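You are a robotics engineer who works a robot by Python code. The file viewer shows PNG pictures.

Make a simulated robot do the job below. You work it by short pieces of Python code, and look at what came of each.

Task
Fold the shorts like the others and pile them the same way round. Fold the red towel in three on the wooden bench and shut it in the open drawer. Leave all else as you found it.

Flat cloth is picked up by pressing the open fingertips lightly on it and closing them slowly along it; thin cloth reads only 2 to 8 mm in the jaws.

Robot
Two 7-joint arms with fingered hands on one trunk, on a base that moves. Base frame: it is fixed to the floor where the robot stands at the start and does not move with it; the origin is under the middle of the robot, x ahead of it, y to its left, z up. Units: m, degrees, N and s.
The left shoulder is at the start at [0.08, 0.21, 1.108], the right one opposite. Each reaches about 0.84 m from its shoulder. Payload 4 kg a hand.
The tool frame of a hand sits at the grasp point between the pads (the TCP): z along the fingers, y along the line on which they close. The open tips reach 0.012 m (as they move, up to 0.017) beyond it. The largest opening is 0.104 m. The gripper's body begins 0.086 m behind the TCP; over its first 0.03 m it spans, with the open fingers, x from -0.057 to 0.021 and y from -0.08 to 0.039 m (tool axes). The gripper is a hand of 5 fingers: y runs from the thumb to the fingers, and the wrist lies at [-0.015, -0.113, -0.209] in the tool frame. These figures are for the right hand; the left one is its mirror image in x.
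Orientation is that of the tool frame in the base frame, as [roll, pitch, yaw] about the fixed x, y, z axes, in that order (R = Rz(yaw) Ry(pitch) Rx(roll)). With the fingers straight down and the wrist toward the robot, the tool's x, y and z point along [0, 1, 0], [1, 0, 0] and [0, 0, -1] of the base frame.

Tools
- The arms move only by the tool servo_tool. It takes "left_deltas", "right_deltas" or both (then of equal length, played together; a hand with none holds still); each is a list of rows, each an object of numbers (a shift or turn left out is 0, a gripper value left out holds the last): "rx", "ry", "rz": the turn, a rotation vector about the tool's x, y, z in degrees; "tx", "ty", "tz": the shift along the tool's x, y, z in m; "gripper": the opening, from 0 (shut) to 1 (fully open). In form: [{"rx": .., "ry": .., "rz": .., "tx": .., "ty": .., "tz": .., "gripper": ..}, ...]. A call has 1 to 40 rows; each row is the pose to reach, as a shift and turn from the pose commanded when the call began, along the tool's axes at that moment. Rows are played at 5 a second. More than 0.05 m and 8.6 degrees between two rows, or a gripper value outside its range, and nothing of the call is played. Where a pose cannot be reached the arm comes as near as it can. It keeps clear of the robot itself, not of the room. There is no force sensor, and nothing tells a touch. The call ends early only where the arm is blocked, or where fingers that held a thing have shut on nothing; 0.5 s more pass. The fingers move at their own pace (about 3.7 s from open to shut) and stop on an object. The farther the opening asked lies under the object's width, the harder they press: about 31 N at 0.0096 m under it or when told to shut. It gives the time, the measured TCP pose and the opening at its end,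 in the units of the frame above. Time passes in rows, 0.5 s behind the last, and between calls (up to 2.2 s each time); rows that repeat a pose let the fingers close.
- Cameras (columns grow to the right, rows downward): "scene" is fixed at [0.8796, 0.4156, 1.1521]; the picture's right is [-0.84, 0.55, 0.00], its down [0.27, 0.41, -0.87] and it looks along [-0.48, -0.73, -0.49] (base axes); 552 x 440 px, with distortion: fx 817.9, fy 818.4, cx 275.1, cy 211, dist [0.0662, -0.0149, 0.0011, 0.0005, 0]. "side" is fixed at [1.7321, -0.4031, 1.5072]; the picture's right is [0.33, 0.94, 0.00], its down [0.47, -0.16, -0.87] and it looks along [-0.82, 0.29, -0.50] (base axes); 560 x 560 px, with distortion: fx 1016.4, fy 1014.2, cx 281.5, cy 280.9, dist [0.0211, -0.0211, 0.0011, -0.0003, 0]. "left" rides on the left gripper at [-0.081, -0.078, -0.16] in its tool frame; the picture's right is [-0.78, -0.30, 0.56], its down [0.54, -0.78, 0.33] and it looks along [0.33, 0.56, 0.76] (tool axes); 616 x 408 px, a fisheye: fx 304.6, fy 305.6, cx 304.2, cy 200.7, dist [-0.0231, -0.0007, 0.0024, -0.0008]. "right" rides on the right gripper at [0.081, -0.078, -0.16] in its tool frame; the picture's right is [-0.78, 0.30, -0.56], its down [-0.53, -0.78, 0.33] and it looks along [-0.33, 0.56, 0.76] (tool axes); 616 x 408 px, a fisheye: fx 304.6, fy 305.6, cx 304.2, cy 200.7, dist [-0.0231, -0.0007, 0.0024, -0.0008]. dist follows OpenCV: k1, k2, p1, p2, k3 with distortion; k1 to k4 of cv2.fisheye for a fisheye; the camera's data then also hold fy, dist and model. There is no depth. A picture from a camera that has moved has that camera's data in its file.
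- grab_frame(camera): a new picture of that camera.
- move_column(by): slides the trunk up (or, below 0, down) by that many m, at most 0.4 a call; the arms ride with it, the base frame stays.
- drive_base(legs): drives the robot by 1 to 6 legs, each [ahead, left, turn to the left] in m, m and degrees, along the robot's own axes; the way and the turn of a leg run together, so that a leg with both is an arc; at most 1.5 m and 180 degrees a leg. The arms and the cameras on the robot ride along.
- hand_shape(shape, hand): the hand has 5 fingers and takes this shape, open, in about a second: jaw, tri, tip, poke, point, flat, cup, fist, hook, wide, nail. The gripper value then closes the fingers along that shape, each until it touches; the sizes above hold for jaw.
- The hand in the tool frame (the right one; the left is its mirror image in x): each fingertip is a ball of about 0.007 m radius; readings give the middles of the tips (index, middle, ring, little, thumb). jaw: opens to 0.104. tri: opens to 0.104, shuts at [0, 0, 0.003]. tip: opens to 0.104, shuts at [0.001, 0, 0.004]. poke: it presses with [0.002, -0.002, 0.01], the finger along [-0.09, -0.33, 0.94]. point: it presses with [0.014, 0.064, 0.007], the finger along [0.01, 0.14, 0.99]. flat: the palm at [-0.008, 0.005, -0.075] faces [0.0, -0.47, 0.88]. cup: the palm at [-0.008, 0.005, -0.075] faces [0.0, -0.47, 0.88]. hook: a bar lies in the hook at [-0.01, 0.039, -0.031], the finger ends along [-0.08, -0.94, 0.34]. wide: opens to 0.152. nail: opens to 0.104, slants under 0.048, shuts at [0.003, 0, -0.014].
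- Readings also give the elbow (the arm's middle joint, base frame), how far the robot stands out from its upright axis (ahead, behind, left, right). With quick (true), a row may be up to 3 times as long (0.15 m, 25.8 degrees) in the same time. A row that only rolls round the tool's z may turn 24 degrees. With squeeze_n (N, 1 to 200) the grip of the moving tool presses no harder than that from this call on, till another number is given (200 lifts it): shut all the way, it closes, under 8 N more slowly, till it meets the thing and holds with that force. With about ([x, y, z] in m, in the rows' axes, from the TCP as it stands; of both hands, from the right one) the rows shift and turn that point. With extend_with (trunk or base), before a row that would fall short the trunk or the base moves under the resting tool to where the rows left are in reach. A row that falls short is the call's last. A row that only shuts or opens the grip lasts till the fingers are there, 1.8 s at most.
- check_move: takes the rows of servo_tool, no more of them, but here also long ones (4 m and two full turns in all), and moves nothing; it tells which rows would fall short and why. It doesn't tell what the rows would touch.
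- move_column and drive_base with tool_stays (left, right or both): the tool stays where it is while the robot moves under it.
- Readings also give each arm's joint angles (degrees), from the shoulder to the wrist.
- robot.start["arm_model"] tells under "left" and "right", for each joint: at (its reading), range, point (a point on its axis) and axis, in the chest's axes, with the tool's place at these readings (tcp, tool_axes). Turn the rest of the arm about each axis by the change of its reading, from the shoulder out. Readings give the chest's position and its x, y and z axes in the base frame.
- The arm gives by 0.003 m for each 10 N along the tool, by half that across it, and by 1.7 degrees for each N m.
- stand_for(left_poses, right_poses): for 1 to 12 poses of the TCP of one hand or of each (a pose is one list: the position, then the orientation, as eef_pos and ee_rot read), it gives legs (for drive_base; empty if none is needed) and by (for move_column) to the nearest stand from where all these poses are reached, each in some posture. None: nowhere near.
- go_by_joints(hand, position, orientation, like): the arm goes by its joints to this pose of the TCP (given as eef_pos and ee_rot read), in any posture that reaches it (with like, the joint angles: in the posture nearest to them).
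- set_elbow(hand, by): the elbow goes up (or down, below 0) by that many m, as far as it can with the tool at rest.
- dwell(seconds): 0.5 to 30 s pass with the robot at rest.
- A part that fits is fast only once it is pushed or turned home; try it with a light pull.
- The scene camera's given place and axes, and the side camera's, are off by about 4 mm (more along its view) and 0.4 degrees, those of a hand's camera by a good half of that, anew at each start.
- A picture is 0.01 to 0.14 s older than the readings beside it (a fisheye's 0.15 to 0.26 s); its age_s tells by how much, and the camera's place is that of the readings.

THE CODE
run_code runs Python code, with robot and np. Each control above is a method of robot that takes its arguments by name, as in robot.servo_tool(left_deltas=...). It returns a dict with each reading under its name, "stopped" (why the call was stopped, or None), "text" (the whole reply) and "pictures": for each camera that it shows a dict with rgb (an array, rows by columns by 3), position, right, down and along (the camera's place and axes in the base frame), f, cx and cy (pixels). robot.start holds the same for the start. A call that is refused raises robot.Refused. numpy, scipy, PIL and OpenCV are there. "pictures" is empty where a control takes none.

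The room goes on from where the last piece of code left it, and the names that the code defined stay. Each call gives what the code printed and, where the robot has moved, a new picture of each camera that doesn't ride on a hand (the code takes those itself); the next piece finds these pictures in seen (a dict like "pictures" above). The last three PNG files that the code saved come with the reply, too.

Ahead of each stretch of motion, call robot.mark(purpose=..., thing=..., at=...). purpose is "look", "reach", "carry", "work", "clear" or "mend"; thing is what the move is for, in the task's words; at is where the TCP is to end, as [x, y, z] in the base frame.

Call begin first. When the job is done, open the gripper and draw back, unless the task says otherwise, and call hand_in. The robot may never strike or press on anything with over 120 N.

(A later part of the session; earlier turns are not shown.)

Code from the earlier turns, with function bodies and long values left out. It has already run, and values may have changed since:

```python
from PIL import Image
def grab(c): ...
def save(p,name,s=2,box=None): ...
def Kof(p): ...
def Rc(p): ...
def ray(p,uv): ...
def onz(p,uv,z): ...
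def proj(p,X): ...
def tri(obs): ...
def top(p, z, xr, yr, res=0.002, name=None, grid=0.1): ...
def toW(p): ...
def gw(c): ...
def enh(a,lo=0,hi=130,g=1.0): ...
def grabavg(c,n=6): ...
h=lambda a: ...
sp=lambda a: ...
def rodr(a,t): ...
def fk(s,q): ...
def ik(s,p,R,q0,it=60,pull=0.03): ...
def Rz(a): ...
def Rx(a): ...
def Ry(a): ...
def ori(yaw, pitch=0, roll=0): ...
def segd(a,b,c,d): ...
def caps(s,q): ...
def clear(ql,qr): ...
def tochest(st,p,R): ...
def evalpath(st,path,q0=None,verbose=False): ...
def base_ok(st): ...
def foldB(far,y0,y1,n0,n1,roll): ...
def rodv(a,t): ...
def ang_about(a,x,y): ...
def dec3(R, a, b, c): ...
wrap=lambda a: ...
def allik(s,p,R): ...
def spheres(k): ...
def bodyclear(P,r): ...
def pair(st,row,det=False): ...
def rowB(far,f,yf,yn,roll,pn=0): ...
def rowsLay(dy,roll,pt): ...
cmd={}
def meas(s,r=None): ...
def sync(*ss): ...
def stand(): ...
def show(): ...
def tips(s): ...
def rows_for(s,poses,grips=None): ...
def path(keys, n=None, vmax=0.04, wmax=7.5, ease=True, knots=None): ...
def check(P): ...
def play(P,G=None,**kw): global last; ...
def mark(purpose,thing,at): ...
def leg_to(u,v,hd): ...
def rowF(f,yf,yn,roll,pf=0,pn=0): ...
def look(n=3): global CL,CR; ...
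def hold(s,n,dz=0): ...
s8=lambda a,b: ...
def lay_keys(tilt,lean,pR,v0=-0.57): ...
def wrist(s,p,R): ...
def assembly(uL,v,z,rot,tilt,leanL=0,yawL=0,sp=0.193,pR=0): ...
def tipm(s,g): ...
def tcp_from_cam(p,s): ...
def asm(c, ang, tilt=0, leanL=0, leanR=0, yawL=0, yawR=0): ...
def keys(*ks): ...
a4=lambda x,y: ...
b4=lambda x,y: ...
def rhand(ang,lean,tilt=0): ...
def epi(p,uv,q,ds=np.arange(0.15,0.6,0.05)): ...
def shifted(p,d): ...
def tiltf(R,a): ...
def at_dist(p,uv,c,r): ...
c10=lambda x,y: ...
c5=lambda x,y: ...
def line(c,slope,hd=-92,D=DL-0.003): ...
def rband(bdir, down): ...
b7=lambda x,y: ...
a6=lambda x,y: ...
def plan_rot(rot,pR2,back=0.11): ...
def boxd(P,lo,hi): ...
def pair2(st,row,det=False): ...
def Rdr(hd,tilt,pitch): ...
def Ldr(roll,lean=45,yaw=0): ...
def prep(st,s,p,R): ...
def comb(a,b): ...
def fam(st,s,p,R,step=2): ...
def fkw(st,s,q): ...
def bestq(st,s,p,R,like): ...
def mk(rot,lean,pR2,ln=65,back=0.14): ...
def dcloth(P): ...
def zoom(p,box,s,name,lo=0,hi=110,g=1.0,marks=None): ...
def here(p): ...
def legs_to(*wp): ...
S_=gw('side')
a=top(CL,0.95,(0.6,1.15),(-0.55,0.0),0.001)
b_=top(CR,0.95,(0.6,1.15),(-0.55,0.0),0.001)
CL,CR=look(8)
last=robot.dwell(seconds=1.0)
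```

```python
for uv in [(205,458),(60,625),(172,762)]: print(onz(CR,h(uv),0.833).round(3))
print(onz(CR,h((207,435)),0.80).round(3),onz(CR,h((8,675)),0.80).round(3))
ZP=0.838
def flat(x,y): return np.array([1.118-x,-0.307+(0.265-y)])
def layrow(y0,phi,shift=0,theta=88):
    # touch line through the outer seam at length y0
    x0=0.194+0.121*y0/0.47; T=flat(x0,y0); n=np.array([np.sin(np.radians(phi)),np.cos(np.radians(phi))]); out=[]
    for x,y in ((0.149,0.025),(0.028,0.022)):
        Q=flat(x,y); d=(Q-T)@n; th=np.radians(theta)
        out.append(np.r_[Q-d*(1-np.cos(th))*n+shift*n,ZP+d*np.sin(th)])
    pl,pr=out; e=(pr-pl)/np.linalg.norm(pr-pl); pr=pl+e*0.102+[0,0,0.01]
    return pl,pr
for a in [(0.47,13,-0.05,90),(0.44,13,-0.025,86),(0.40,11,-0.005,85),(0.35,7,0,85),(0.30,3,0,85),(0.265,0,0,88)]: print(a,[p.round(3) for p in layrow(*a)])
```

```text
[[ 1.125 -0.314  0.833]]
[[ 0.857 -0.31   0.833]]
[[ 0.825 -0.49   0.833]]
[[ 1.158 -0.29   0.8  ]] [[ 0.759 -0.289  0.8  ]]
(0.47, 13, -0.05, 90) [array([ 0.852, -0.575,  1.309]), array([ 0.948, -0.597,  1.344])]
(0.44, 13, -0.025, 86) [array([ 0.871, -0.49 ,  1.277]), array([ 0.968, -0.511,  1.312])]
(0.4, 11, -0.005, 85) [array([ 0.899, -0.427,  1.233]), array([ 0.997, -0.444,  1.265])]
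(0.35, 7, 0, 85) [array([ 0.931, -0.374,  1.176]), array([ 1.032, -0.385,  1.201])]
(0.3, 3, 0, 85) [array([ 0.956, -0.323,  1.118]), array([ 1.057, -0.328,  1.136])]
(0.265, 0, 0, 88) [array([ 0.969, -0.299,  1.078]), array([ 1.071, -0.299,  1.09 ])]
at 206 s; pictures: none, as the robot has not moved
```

```python
st=tuple(stand()); s2=(st[0],st[1],st[2],st[3]-0.10)
LA=[(0.47,13,-0.05,90),(0.44,13,-0.025,86),(0.40,11,-0.005,85),(0.35,7,0,85),(0.30,3,0,85),(0.265,0,0,88)]
def krow(a):
    pl,pr=layrow(*a); ph=a[1]
    return {'left':(pl,Ldr(-5 if a[0]<0.46 else 0,65+ph*0.7,-ph)),'right':(pr,Rdr(20-ph*0.8,0,9))}
K1=[krow(a) for a in LA]
def frow(al,r,roll):
    v=-0.307-r*np.sin(np.radians(al)); z=0.852+r*np.cos(np.radians(al))
    return {'left':(np.array([0.975,v,z]),Ldr(roll,65,0)),'right':(np.array([1.078,v,z+0.01]),Rdr(15,0,8))}
K2=[frow(20,0.222,10),frow(45,0.222,22),frow(68,0.228,32),frow(87,0.238,40)]
for k in K1+K2: print(k['left'][0].round(3),k['right'][0].round(3),pair2(s2,k,True))
k0={s:(K1[0][s][0]+[0,0,0.10],K1[0][s][1]) for s in K1[0]}
P=path(keys(k0),vmax=0.02,wmax=3); print(len(P['left'])); r=check(P)
```

```text
[ 0.852 -0.575  1.309] [ 0.948 -0.597  1.344] (np.float64(0.057), np.float64(0.063), np.float64(0.422), np.float64(0.434), array([ -58.,   69.,   21.,   83.,   20.,  -83., -108.]), array([ 58., 110., -49.,  80.,  73., -98.,  36.]))
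[ 0.871 -0.49   1.277] [ 0.968 -0.511  1.312] (np.float64(0.063), np.float64(0.063), np.float64(0.413), np.float64(0.445), array([ 12.,  95., -76.,  86., -80.,  24.,  97.]), array([ 44., 107., -55.,  77.,  64., -96.,  43.]))
[ 0.899 -0.427  1.233] [ 0.997 -0.444  1.265] (np.float64(0.061), np.float64(0.061), np.float64(0.429), np.float64(0.467), array([ 18.,  91., -80.,  81., -60.,  24.,  74.]), array([ 35., 105., -66.,  71.,  62., -87.,  47.]))
[ 0.931 -0.374  1.176] [ 1.032 -0.385  1.201] (np.float64(0.058), np.float64(0.058), np.float64(0.455), np.float64(0.496), array([ 20.,  87., -85.,  74., -49.,  24.,  59.]), array([  6.,  78., -21.,  61.,   7., -93.,  21.]))
[ 0.956 -0.323  1.118] [ 1.057 -0.328  1.136] (np.float64(0.052), np.float64(0.052), np.float64(0.483), np.float64(0.532), array([ 20.,  87., -96.,  66., -23.,  24.,  37.]), array([ -1.,  75., -17.,  48.,   3., -78.,  20.]))
[ 0.969 -0.299  1.078] [ 1.071 -0.299  1.09 ] (np.float64(0.047), np.float64(0.047), np.float64(0.5), np.float64(0.554), array([ 19.,  84., -98.,  60., -18.,  25.,  32.]), array([ -4.,  75., -15.,  38.,   0., -68.,  19.]))
[ 0.975 -0.383  1.061] [ 1.078 -0.383  1.071] (np.float64(0.044), np.float64(0.044), np.float64(0.491), np.float64(0.52), array([  7.,  80., -88.,  63., -87.,  24.,  83.]), array([  6.,  66., -18.,  52.,   4., -74.,  19.]))
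[ 0.975 -0.464  1.009] [ 1.078 -0.464  1.019] (np.float64(0.045), np.float64(0.045), np.float64(0.507), np.float64(0.49), array([  -8.,   82., -100.,   57., -115.,   22.,  114.]), array([-22., 100., 116.,  63., -80., -34., -46.]))
[ 0.975 -0.518  0.937] [ 1.078 -0.518  0.947] (np.float64(0.046), np.float64(0.046), np.float64(0.544), np.float64(0.486), array([ -24.,   77., -105.,   43., -126.,   24.,  122.]), array([  37.,   99., -132.,   65., -110.,   24., -114.]))
[ 0.975 -0.545  0.864] [ 1.078 -0.545  0.874] (np.float64(0.022), np.float64(0.031), np.float64(0.586), np.float64(0.502), array([-59.,  62.,  59.,  19., 130.,  22.,  62.]), array([-13.,  81., 117.,  59., -46., -34., -72.]))
9
every row is in reach
left fingertips at the last pose, as now bent (base frame): [[1.025, 0.114, 1.401], [1.028, 0.118, 1.419], [1.026, 0.123, 1.436], [1.02, 0.119, 1.454], [1.016, 0.125, 1.407]]
right fingertips at the last pose, as now bent (base frame): [[1.112, 0.188, 1.442], [1.115, 0.166, 1.445], [1.128, 0.155, 1.446], [1.14, 0.145, 1.458], [1.102, 0.176, 1.446]]
at 209 s; pictures: scene, side
```

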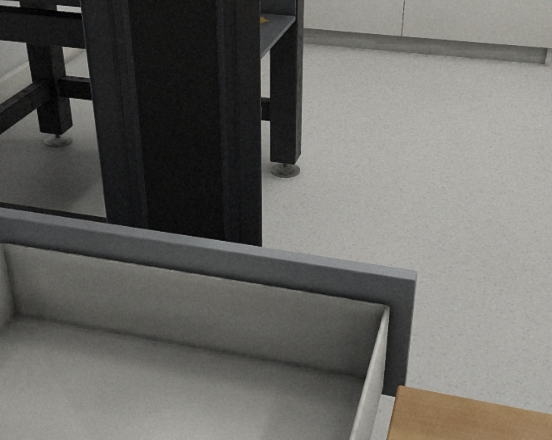

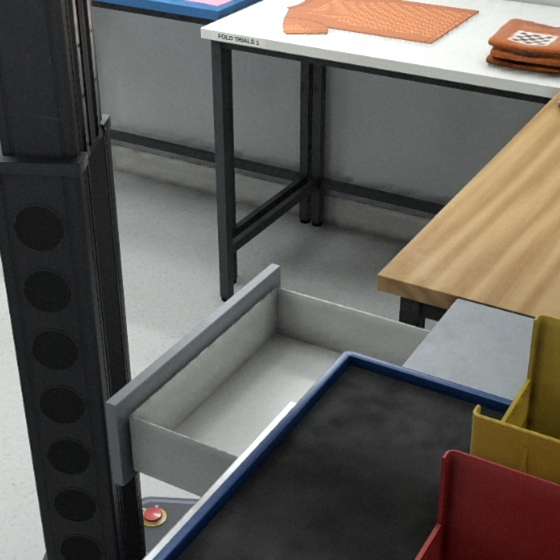

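```python
mark('carry','shorts',(1.078,-0.545,0.874))
play(P); last=robot.dwell(seconds=2.0); show(); look(3)
```

```text
t 213.5 stopped None stand [ 0.325 -0.517 25.09   1.345]
left [ 0.8506 -0.5727  1.4094] err [-1.2  1.9  0.5] rot [ 0.   0.  -0.1] w 0.0023 q [1.1, 105.5, -78.1, 85.2, 80.7, -27.5, -56.3]
right [ 0.9465 -0.5953  1.4451] err [-1.5  1.5  0.8] rot [-0.1 -0.2  0.1] w 0.001 q [47.9, 101.5, -34.8, 81.2, 56.0, -111.0, 31.0]
at 215 s; pictures: scene, side, left.png, right.png
```

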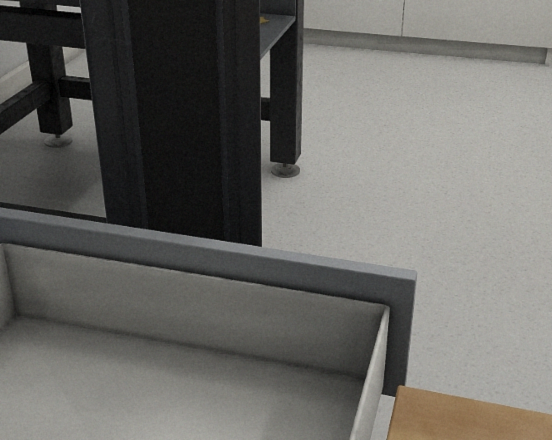

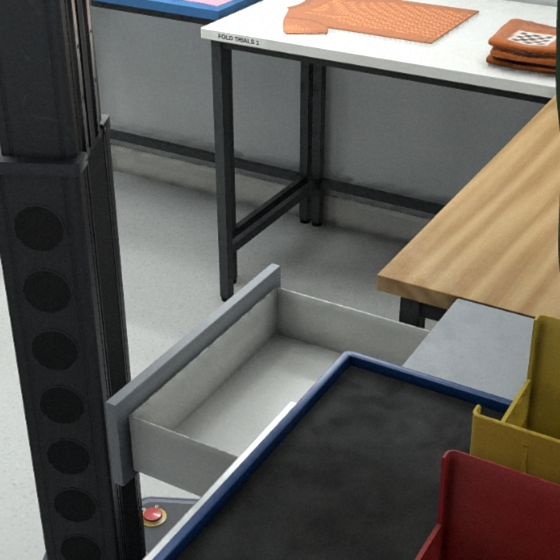

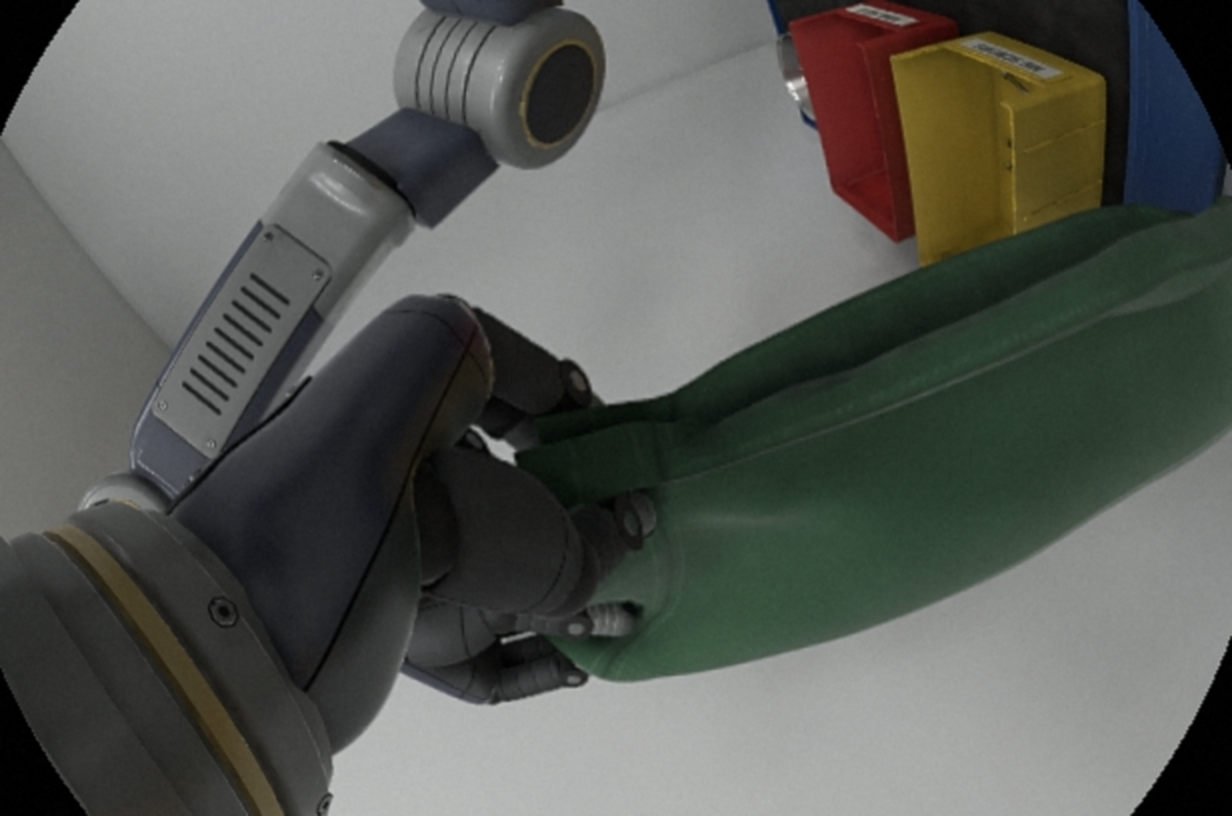

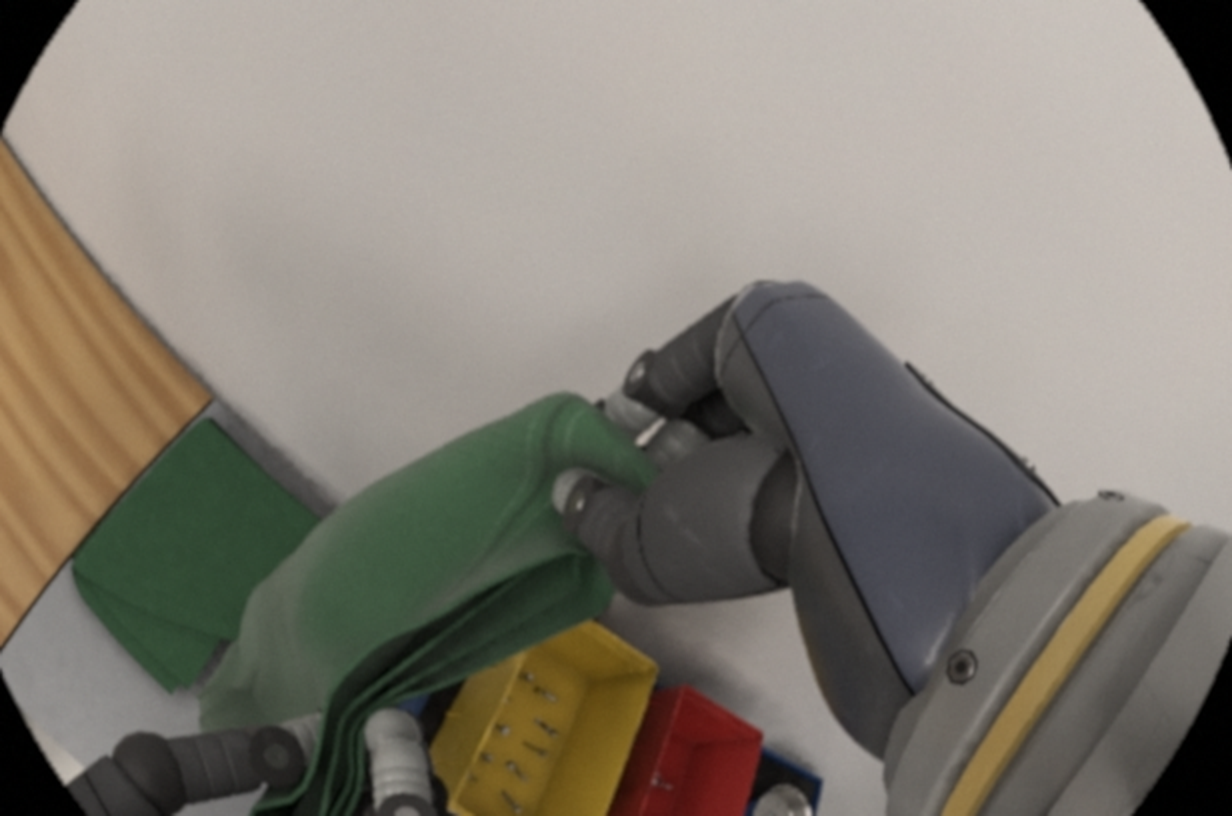

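```python
CL,CR=look(6)
zr=zoom(CR,(20,190,260,408),4,'right.png',0,140)
for z_ in (0.93,0.95): print(onz(CR,h((200,720)),z_).round(3), onz(CR,h((232,645)),z_).round(3))
for z_ in (1.1,1.15): print(onz(CR,h((250,595)),z_).round(3))
for z_ in (1.0,1.05,1.1): print(onz(CL,h((1110,205)),z_).round(3),onz(CL,h((1230,200)),z_).round(3),onz(CL,h((1230,435)),z_).round(3))
S_=gw('side'); d=ray(S_,(556,105))[0]; o=np.array(S_['position']); print([ (o+d*(v_-o[1])/d[1]).round(3) for v_ in (-0.55,-0.62)])
```

```text
[[ 0.82  -0.536  0.93 ]] [[ 0.908 -0.521  0.93 ]]
[[ 0.82  -0.536  0.95 ]] [[ 0.905 -0.521  0.95 ]]
[[ 0.931 -0.513  1.1  ]]
[[ 0.921 -0.515  1.15 ]]
[[ 0.972 -0.713  1.   ]] [[ 0.903 -0.605  1.   ]] [[ 1.07  -0.537  1.   ]]
[[ 0.935 -0.679  1.05 ]] [[ 0.876 -0.585  1.05 ]] [[ 1.02  -0.526  1.05 ]]
[[ 0.899 -0.645  1.1  ]] [[ 0.848 -0.566  1.1  ]] [[ 0.97  -0.516  1.1  ]]
[array([ 0.822, -0.55 ,  1.188]), array([ 0.839, -0.62 ,  1.213])]
at 215 s; pictures: left.png, right.png
```

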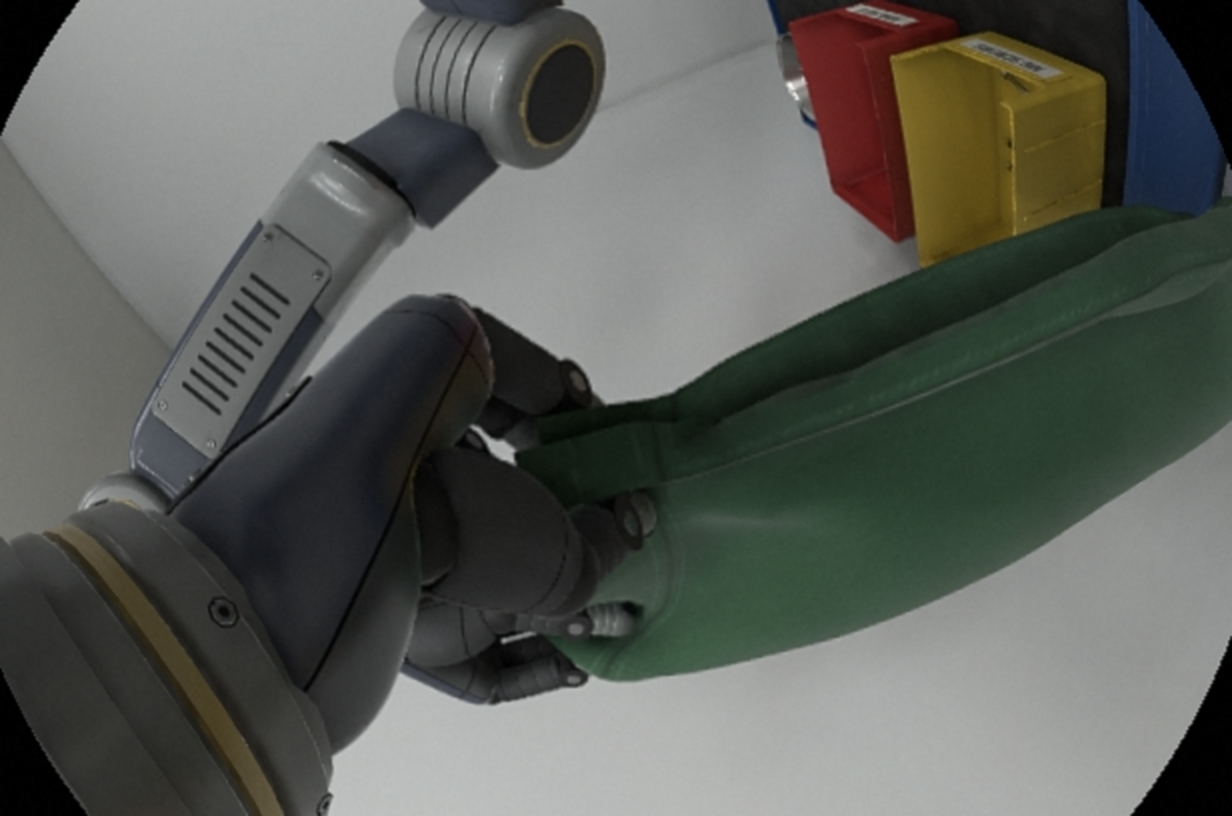

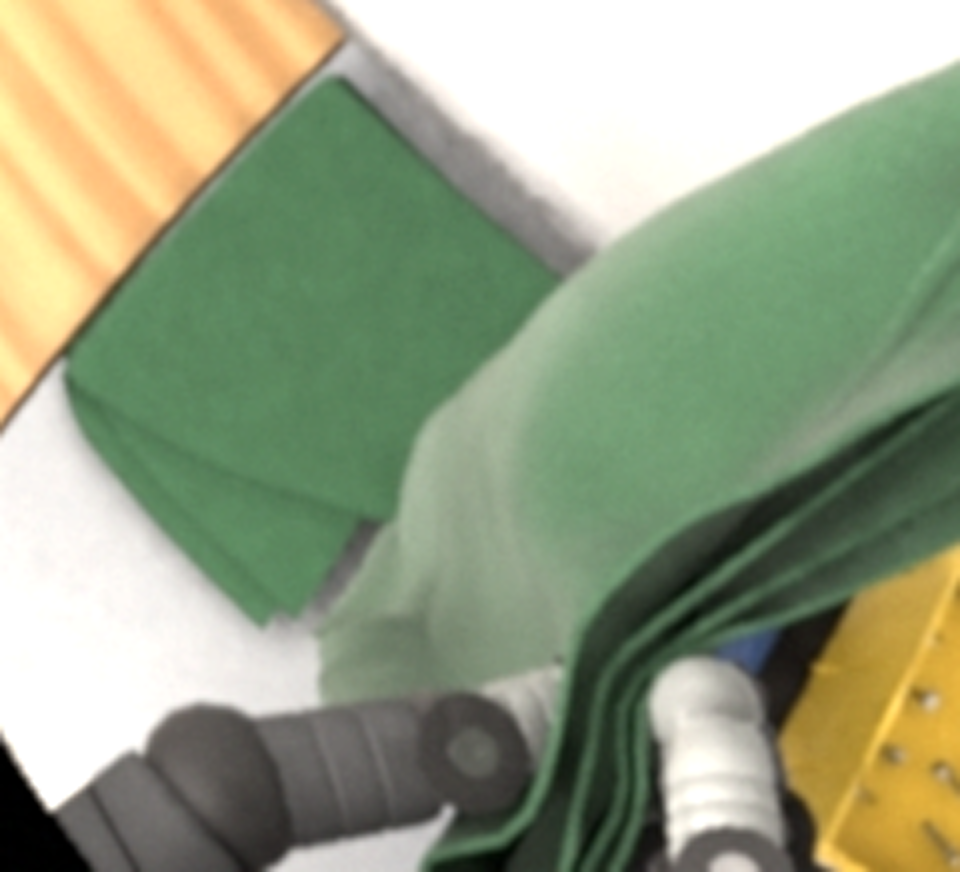

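```python
mark('carry','shorts',K1[-1]['right'][0])
last=robot.move_column(by=-0.095); sync(); show()
LA=[(0.452,13,-0.03,88),(0.43,12.5,-0.008,86),(0.395,11,0.008,85),(0.35,7,0.012,85),(0.30,3,0.012,85),(0.272,0,0.012,87)]
K1=[krow(a) for a in LA]
P=path(keys(*K1),vmax=0.018,wmax=3); print(len(P['left'])); r=check(P)
if 'every row' in r['text']:
    play(P); show(); look(3)
```

```text
t 216.3 stopped None stand [ 0.325 -0.517 25.09   1.253]
left [ 0.8501 -0.5731  1.3153] err [0. 0. 0.] rot [0. 0. 0.] w 0.0023 q [1.1, 105.4, -78.5, 85.3, 80.3, -27.2, -56.0]
right [ 0.9459 -0.5954  1.3506] err [0. 0. 0.] rot [0. 0. 0.] w 0.001 q [48.1, 101.1, -34.9, 81.7, 55.9, -110.9, 31.1]
26
every row is in reach
left fingertips at the last pose, as now bent (base frame): [[0.931, 0.407, 1.075], [0.934, 0.414, 1.093], [0.931, 0.422, 1.108], [0.928, 0.42, 1.128], [0.919, 0.416, 1.081]]
right fingertips at the last pose, as now bent (base frame): [[1.002, 0.502, 1.093], [1.01, 0.481, 1.096], [1.025, 0.472, 1.097], [1.038, 0.465, 1.109], [0.995, 0.489, 1.098]]
t 223.1 stopped None stand [ 0.325 -0.517 25.09   1.252]
left [ 0.9685 -0.2889  1.0836] err [-0.5  0.1 -1.1] rot [-0.2 -0.1 -0. ] w 0.0023 q [18.3, 67.0, -67.0, 61.6, 109.5, -37.6, -123.6]
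right [ 1.0707 -0.2873  1.0966] err [-0.3  1.7 -0.6] rot [-0.  -0.2  0.2] w 0.001 q [6.7, 85.1, -63.7, 38.5, 39.7, -63.3, 36.7]
at 223 s; pictures: scene, side, left.png, right.png
```

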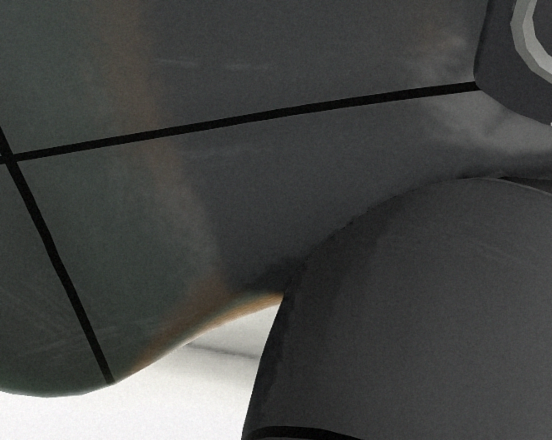

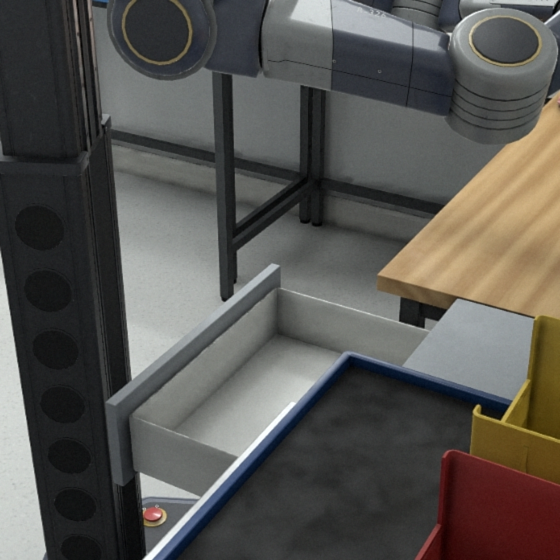

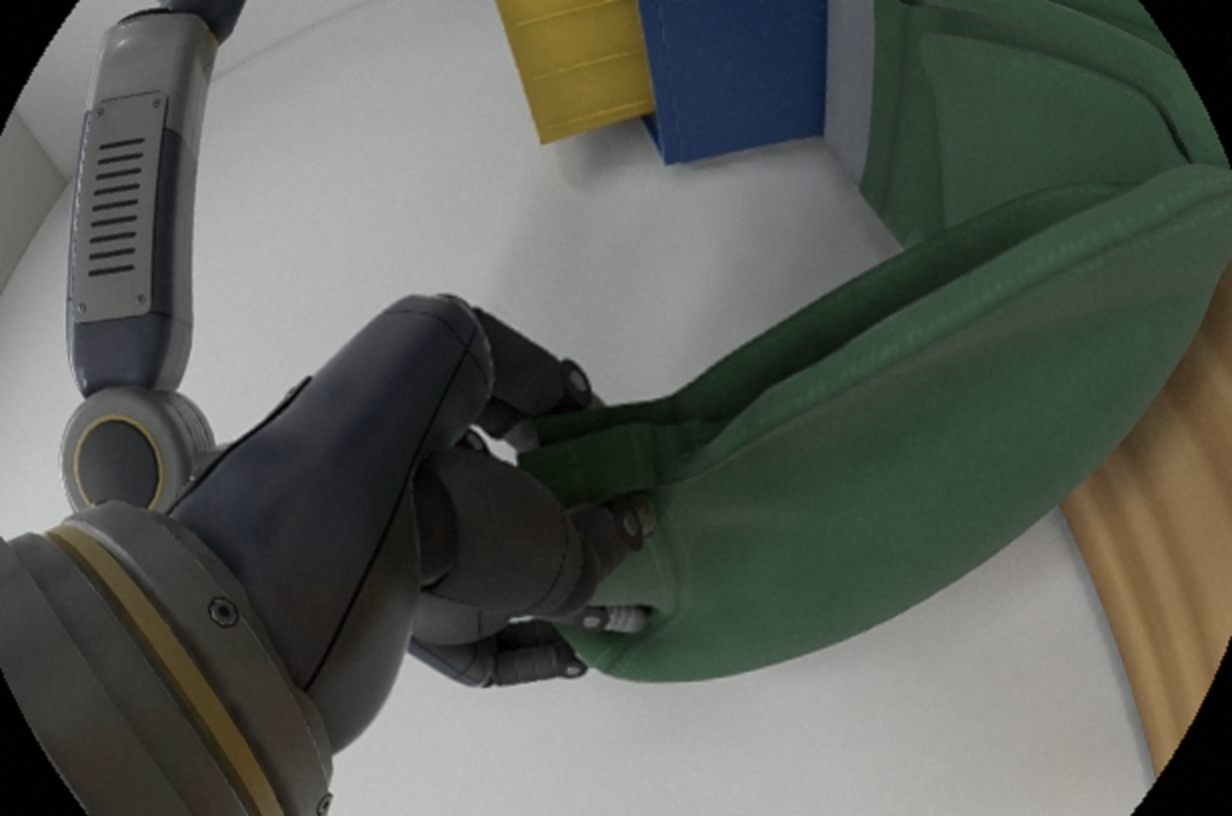

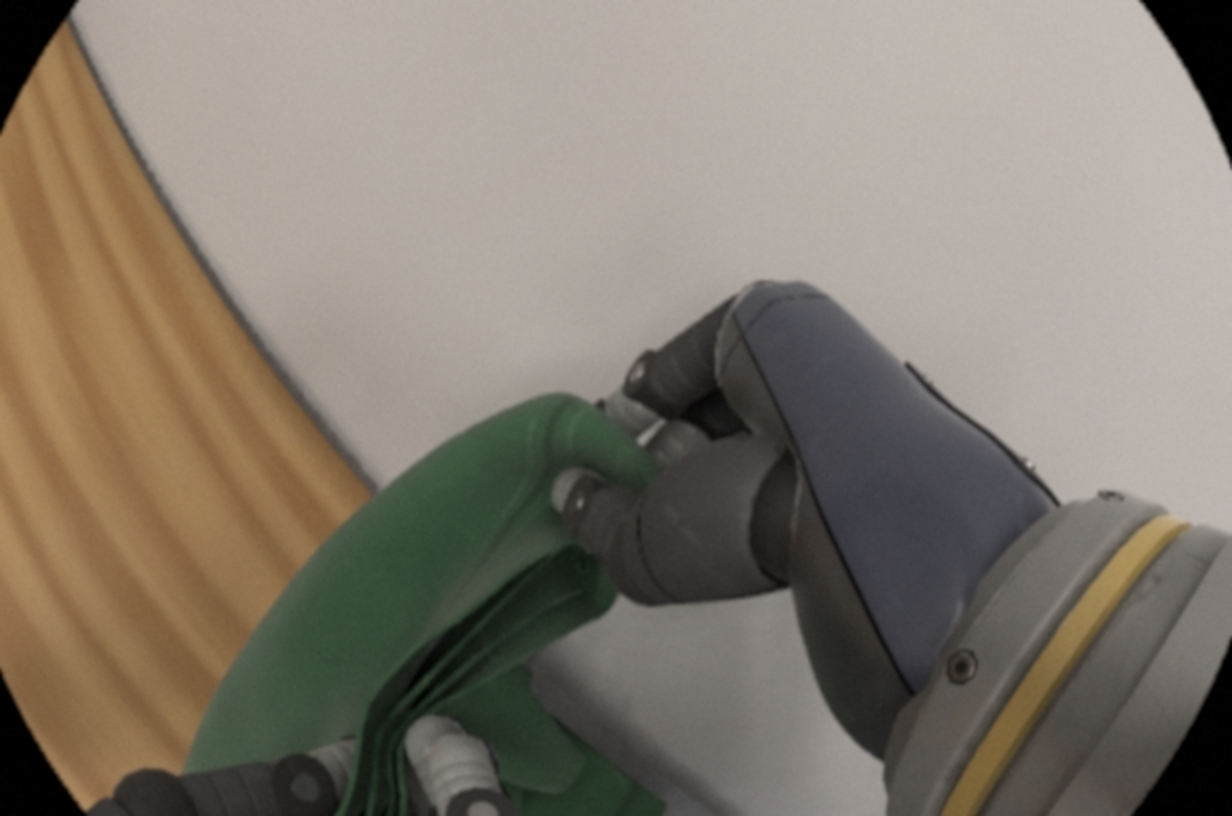

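```python
CL,CR=look(8)
def topE(p,z,ur,vr,res=0.0007,hi=120,grid=0.05):
    q=dict(p); q['rgb']=enh(p['rgb'],10,hi); return top(q,z,ur,vr,res,None,grid)
a=topE(CL,0.845,(0.75,1.17),(-0.65,-0.22)); b_=topE(CR,0.845,(0.75,1.17),(-0.65,-0.22))
Image.fromarray(np.hstack([a,b_])).save('top.png')
zl=zoom(CL,(410,0,616,150),6,'left.png',20,120)
zr=zoom(CR,(220,310,360,408),7,'right.png',10,100)
```

```text
at 223 s; pictures: top.png, left.png, right.png
```

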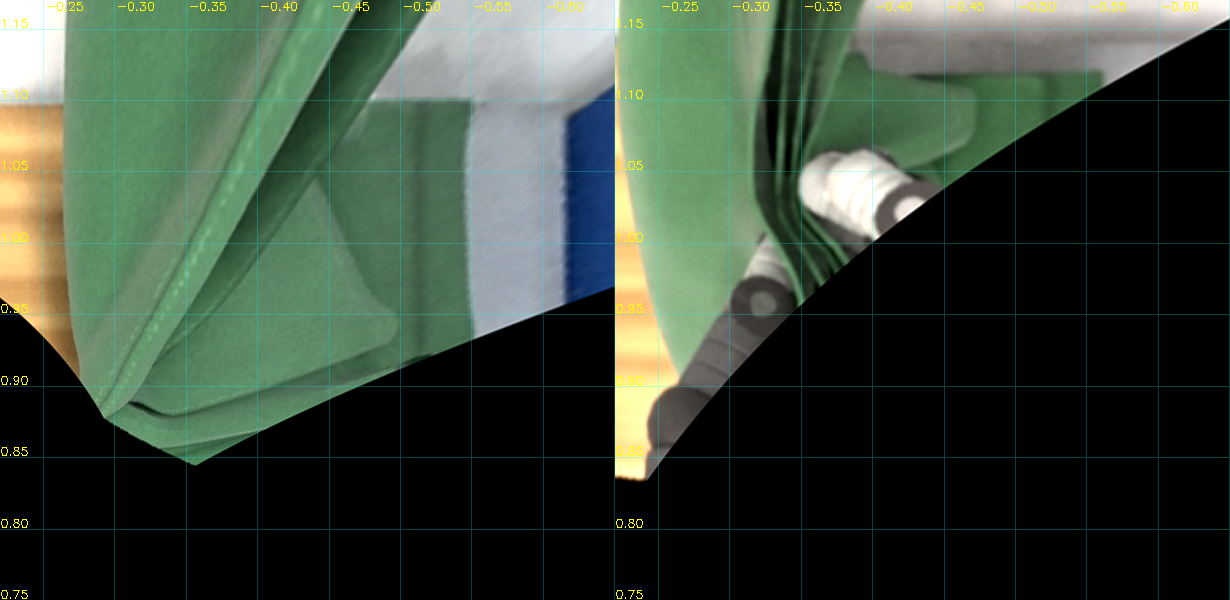

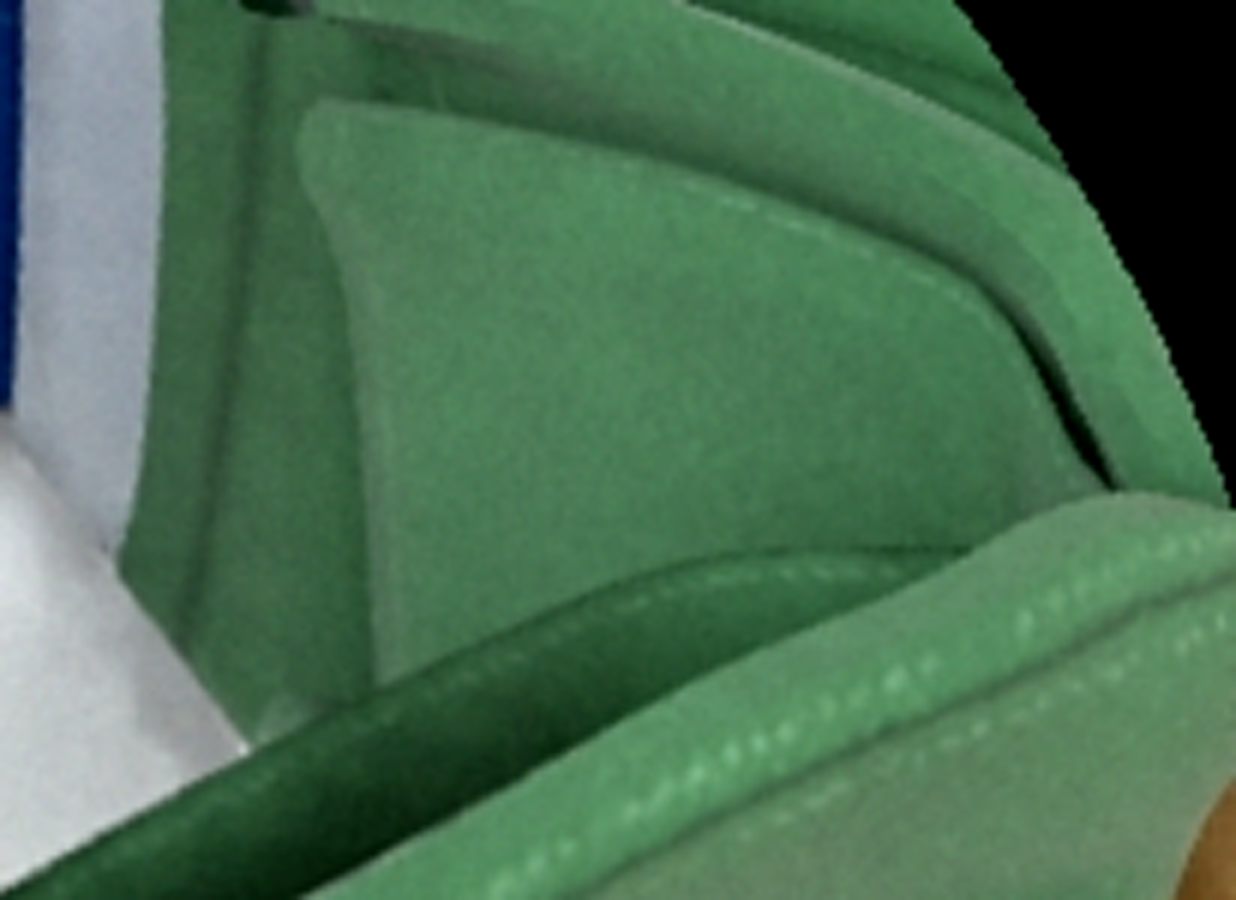

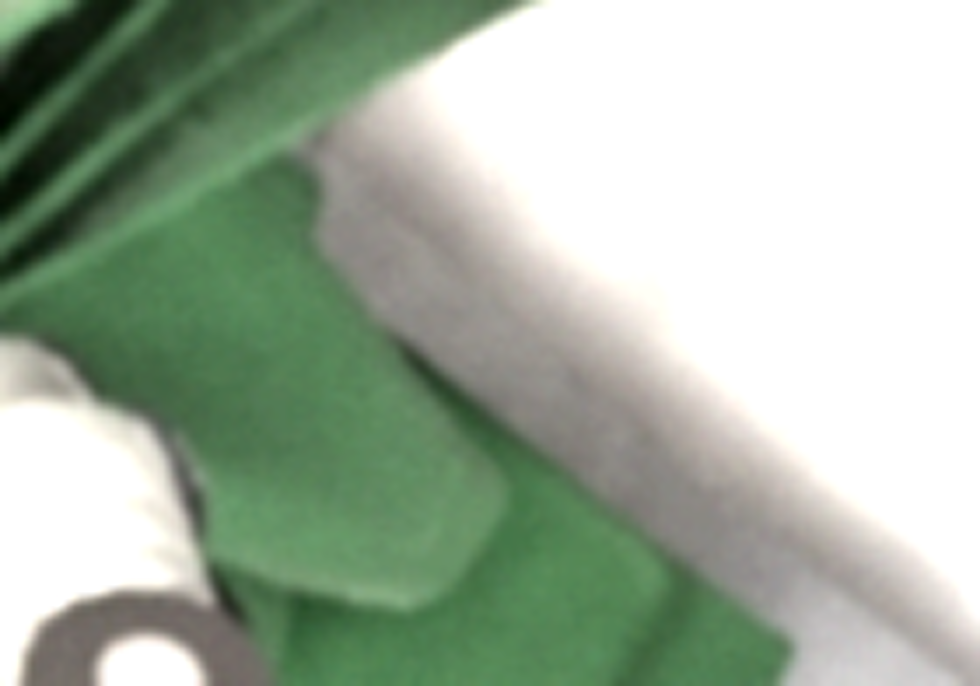

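```python
CLa,CRa=CL,CR
st=tuple(stand())
pl,Rl=cmd['left']; pr,Rr=cmd['right']; d=np.array([0,0.08,-0.04])
for k in [{'left':(pl+d,Rl),'right':(pr+d,Rr)},{'left':(pl+d,Rl),'right':(pr+d+[-0.01,-0.04,0.06],Rr)},{'left':(pl+d,Rl),'right':((1.0,-0.40,1.1),ori(10))},{'left':(pl+d,Rl),'right':((0.92,-0.52,1.0),ori(0))},{'left':(pl+d,Rl),'right':((0.93,-0.48,0.86),ori(0))},{'left':(pl+d,Rl),'right':((0.82,-0.5,0.85),ori(0))}]:
    print(pair2(st,k,True))
P=path(keys({'left':(pl+d,Rl),'right':(pr+d,Rr)}),vmax=0.02); r=check(P)
```

```text
(-1, 'right')
(np.float64(0.035), np.float64(0.077), np.float64(0.535), np.float64(0.577), array([ -18.,   59.,   43.,   47.,   36.,  -80., -151.]), array([-11.,  83., -12.,  25.,  -5., -65.,  23.]))
(np.float64(0.097), np.float64(0.149), np.float64(0.535), np.float64(0.476), array([ -12.,   56.,   25.,   47.,   50.,  -76., -146.]), array([-22.,  67.,  32.,  68., -37., -89.,   1.]))
(np.float64(0.097), np.float64(0.165), np.float64(0.535), np.float64(0.354), array([ -12.,   56.,   25.,   47.,   50.,  -76., -146.]), array([-32.,  42.,  46., 100., -34., -89.,  -3.]))
(np.float64(0.097), np.float64(0.152), np.float64(0.535), np.float64(0.42), array([ -12.,   56.,   25.,   47.,   50.,  -76., -146.]), array([ -8.,  22.,   6.,  84., -19., -73.,  27.]))
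(np.float64(0.094), np.float64(0.138), np.float64(0.535), np.float64(0.335), array([ -15.,   57.,   34.,   47.,   43.,  -78., -148.]), array([-81.,  42., 103., 105., -38., -56.,  -4.]))
right hand would fall short: row 6, 7 (row 6: joint 4 at its end (1 is at the shoulder); short by 0.004 m and 0.0 degrees; no clear posture reaches the last pose from here; it does with the base 0.1 m ahead and 0.0 to the left; with extend_with the robot looks for a place from which the rows are in reach)
left fingertips at the last pose, as now bent (base frame): [[0.878, 0.467, 1.035], [0.881, 0.474, 1.052], [0.879, 0.482, 1.068], [0.875, 0.48, 1.088], [0.867, 0.476, 1.04]]
right fingertips at the last pose, as now bent (base frame): [[0.95, 0.562, 1.053], [0.957, 0.541, 1.056], [0.973, 0.533, 1.057], [0.986, 0.526, 1.069], [0.943, 0.549, 1.058]]
at 223 s; pictures: scene, side
```

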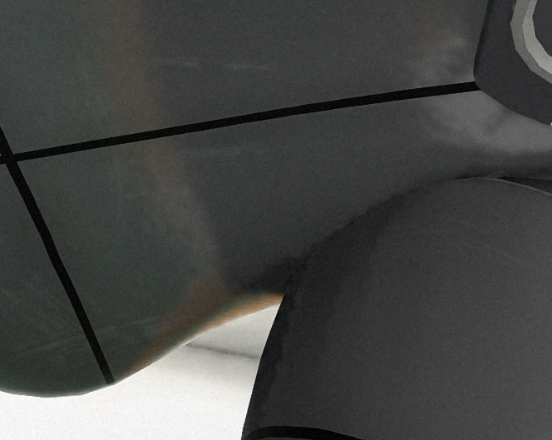

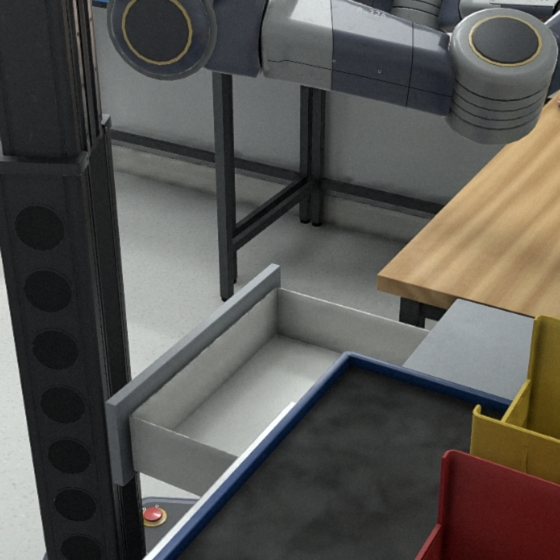

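```python
d=np.array([0,0.062,-0.03]); Rr2=Rdr(20,-12,16)
print(pair2(st,{'left':(pl+d,Rl),'right':(pr+d,Rr2)},True))
P=path(keys({'left':(pl+d,Rl),'right':(pr+d,Rr2)}),vmax=0.02); r=check(P)
if 'every row' in r['text']:
    mark('mend','shorts (upper leg)',(0.93,-0.49,0.86))
    n=len(P['left']); P={s:P[s]+[P[s][-1]]*5 for s in P}
    play(P,{'right':[0]*n+[0.12,0.24,0.35,0.35,0.35]}); show()
    P=path({'right':[(pr+d+[-0.015,-0.025,0.055],Rr2),((1.02,-0.37,1.11),ori(12,8)),((0.95,-0.5,1.02),ori(0))]},vmax=0.03); r=check(P)
    if 'every row' in r['text']: play(P,{'right':0.45}); show()
    look(4)
```

```text
(np.float64(0.036), np.float64(0.036), np.float64(0.527), np.float64(0.555), array([ -21.,   59.,   44.,   50.,   34.,  -81., -149.]), array([ -9.,  68., -11.,  38.,  -5., -49.,  31.]))
every row is in reach
left fingertips at the last pose, as now bent (base frame): [[0.89, 0.453, 1.045], [0.893, 0.461, 1.063], [0.891, 0.468, 1.078], [0.887, 0.466, 1.098], [0.879, 0.463, 1.05]]
right fingertips at the last pose, as now bent (base frame): [[0.962, 0.549, 1.068], [0.969, 0.527, 1.064], [0.984, 0.52, 1.062], [0.998, 0.509, 1.071], [0.955, 0.535, 1.069]]
t 227.5 stopped None stand [ 0.325 -0.517 25.09   1.252]
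left [ 0.9683 -0.2269  1.0533] err [-0.7  0.2 -1.4] rot [-0.2 -0.1 -0. ] w 0.0023 q [20.3, 64.3, -62.3, 53.0, 115.5, -45.5, -137.4]
right [ 1.0716 -0.2268  1.0665] err [ 0.6  0.2 -0.7] rot [-0.3  0.3 -0. ] w 0.0327 q [4.8, 78.1, -65.6, 40.0, 29.8, -46.9, 54.2]
every row is in reach
right fingertips at the last pose, as now bent (base frame): [[1.06, 0.266, 1.015], [1.072, 0.253, 1.015], [1.083, 0.241, 1.019], [1.093, 0.231, 1.031], [1.026, 0.228, 1.016]]
t 231.7 stopped None stand [ 0.325 -0.517 25.09   1.252]
left [ 0.9684 -0.2276  1.0535] err [-0.6 -0.5 -1.2] rot [-0.2 -0.1 -0. ] w 0.0023 q [20.2, 64.3, -62.3, 52.7, 115.6, -45.6, -137.5]
right [ 0.9509 -0.4997  1.0194] err [ 0.9  0.3 -0.6] rot [-0.1 -0.   0.2] w 0.0436 q [44.8, 68.7, -73.4, 93.4, 34.8, -90.2, 61.9]
at 232 s; pictures: scene, side, left.png, right.png
```

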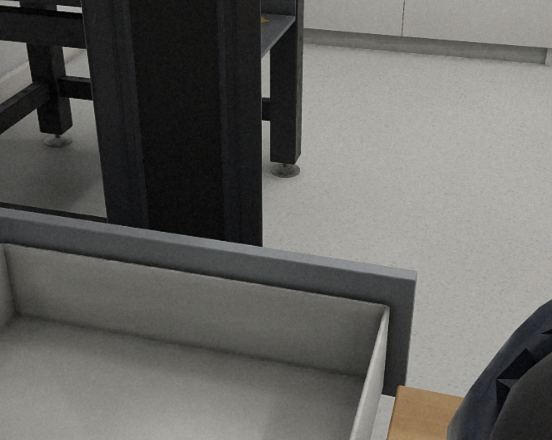

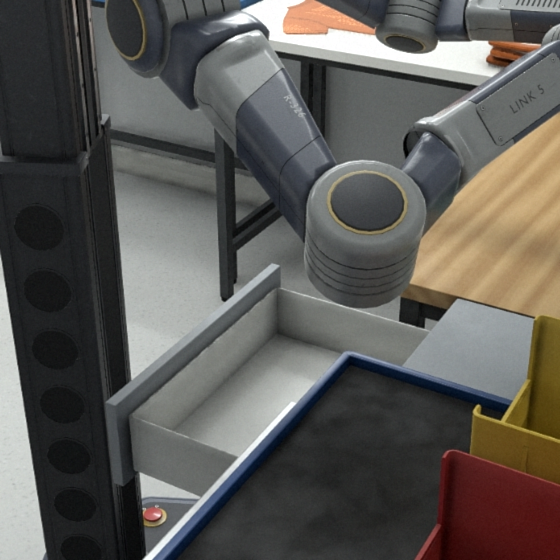

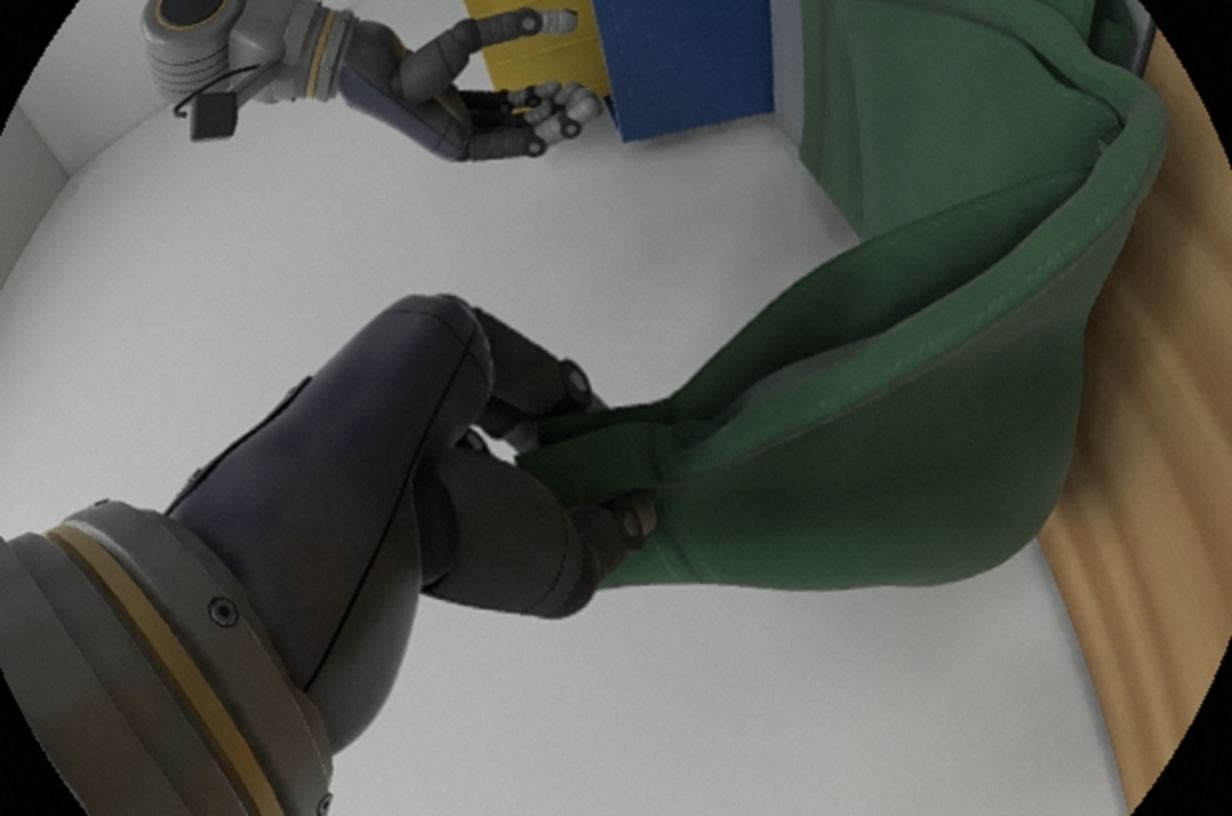

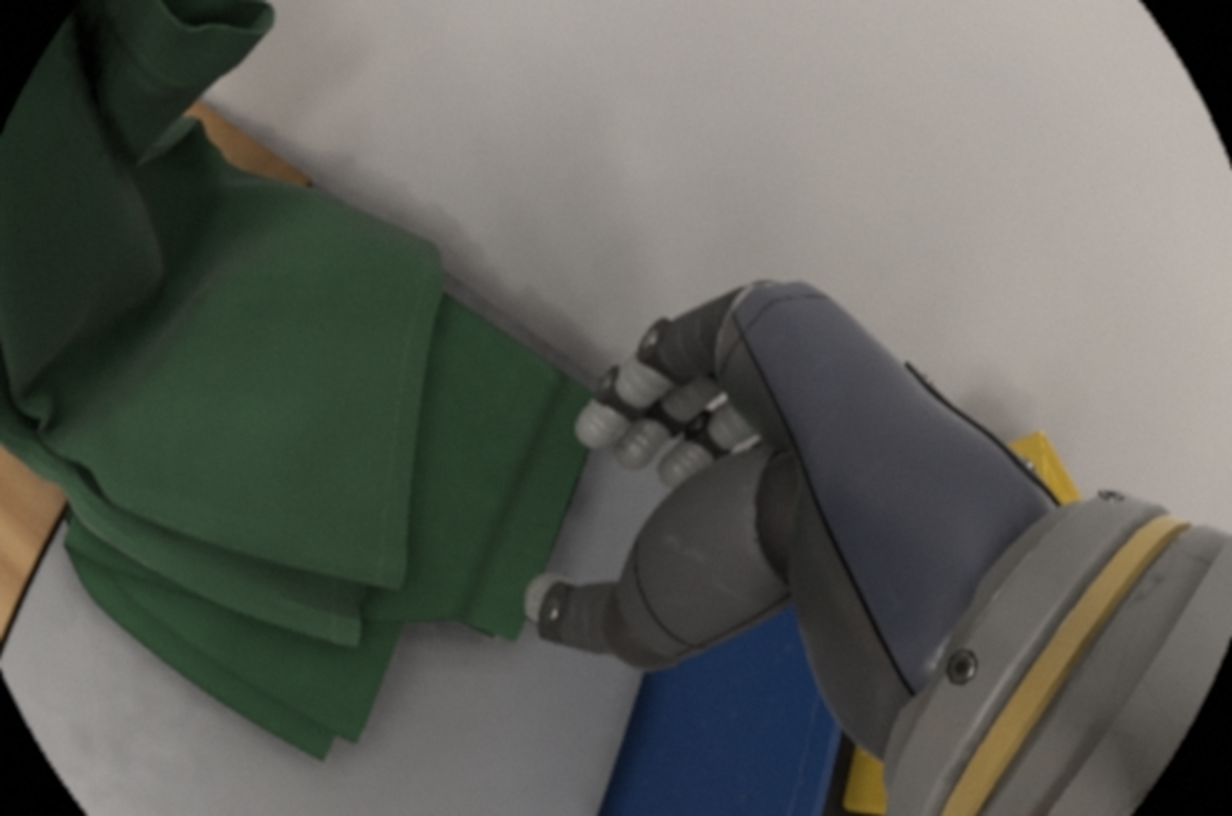

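```python
CL,CR=look(8)
a=topE(CR,0.845,(0.75,1.2),(-0.65,-0.15),0.0005,hi=110); Image.fromarray(a).save('top.png')
zl=zoom(CL,(390,0,616,200),5,'left.png',20,120)
zr=zoom(CR,(0,0,300,400),3,'right.png',10,100)
print(tri([(CR,h((402,587))),(CLa,((300+0.5)/6-0.5+410,(120+0.5)/6-0.5))]))
print(tri([(CR,h((438,255))),(CRa,((505+0.5)/7-0.5+220,(485+0.5)/7-0.5+310))]))
print(tri([(CR,h((517,640))),(CL,h((810,0)))]))
```

```text
(array([ 0.9325, -0.4877,  0.8534]), [0.0007, 0.0007])
(array([ 1.0651, -0.4122,  0.9423]), [0.0033, 0.0033])
(array([ 0.9511, -0.5717,  0.8226]), [0.0115, 0.0115])
at 232 s; pictures: top.png, left.png, right.png
```

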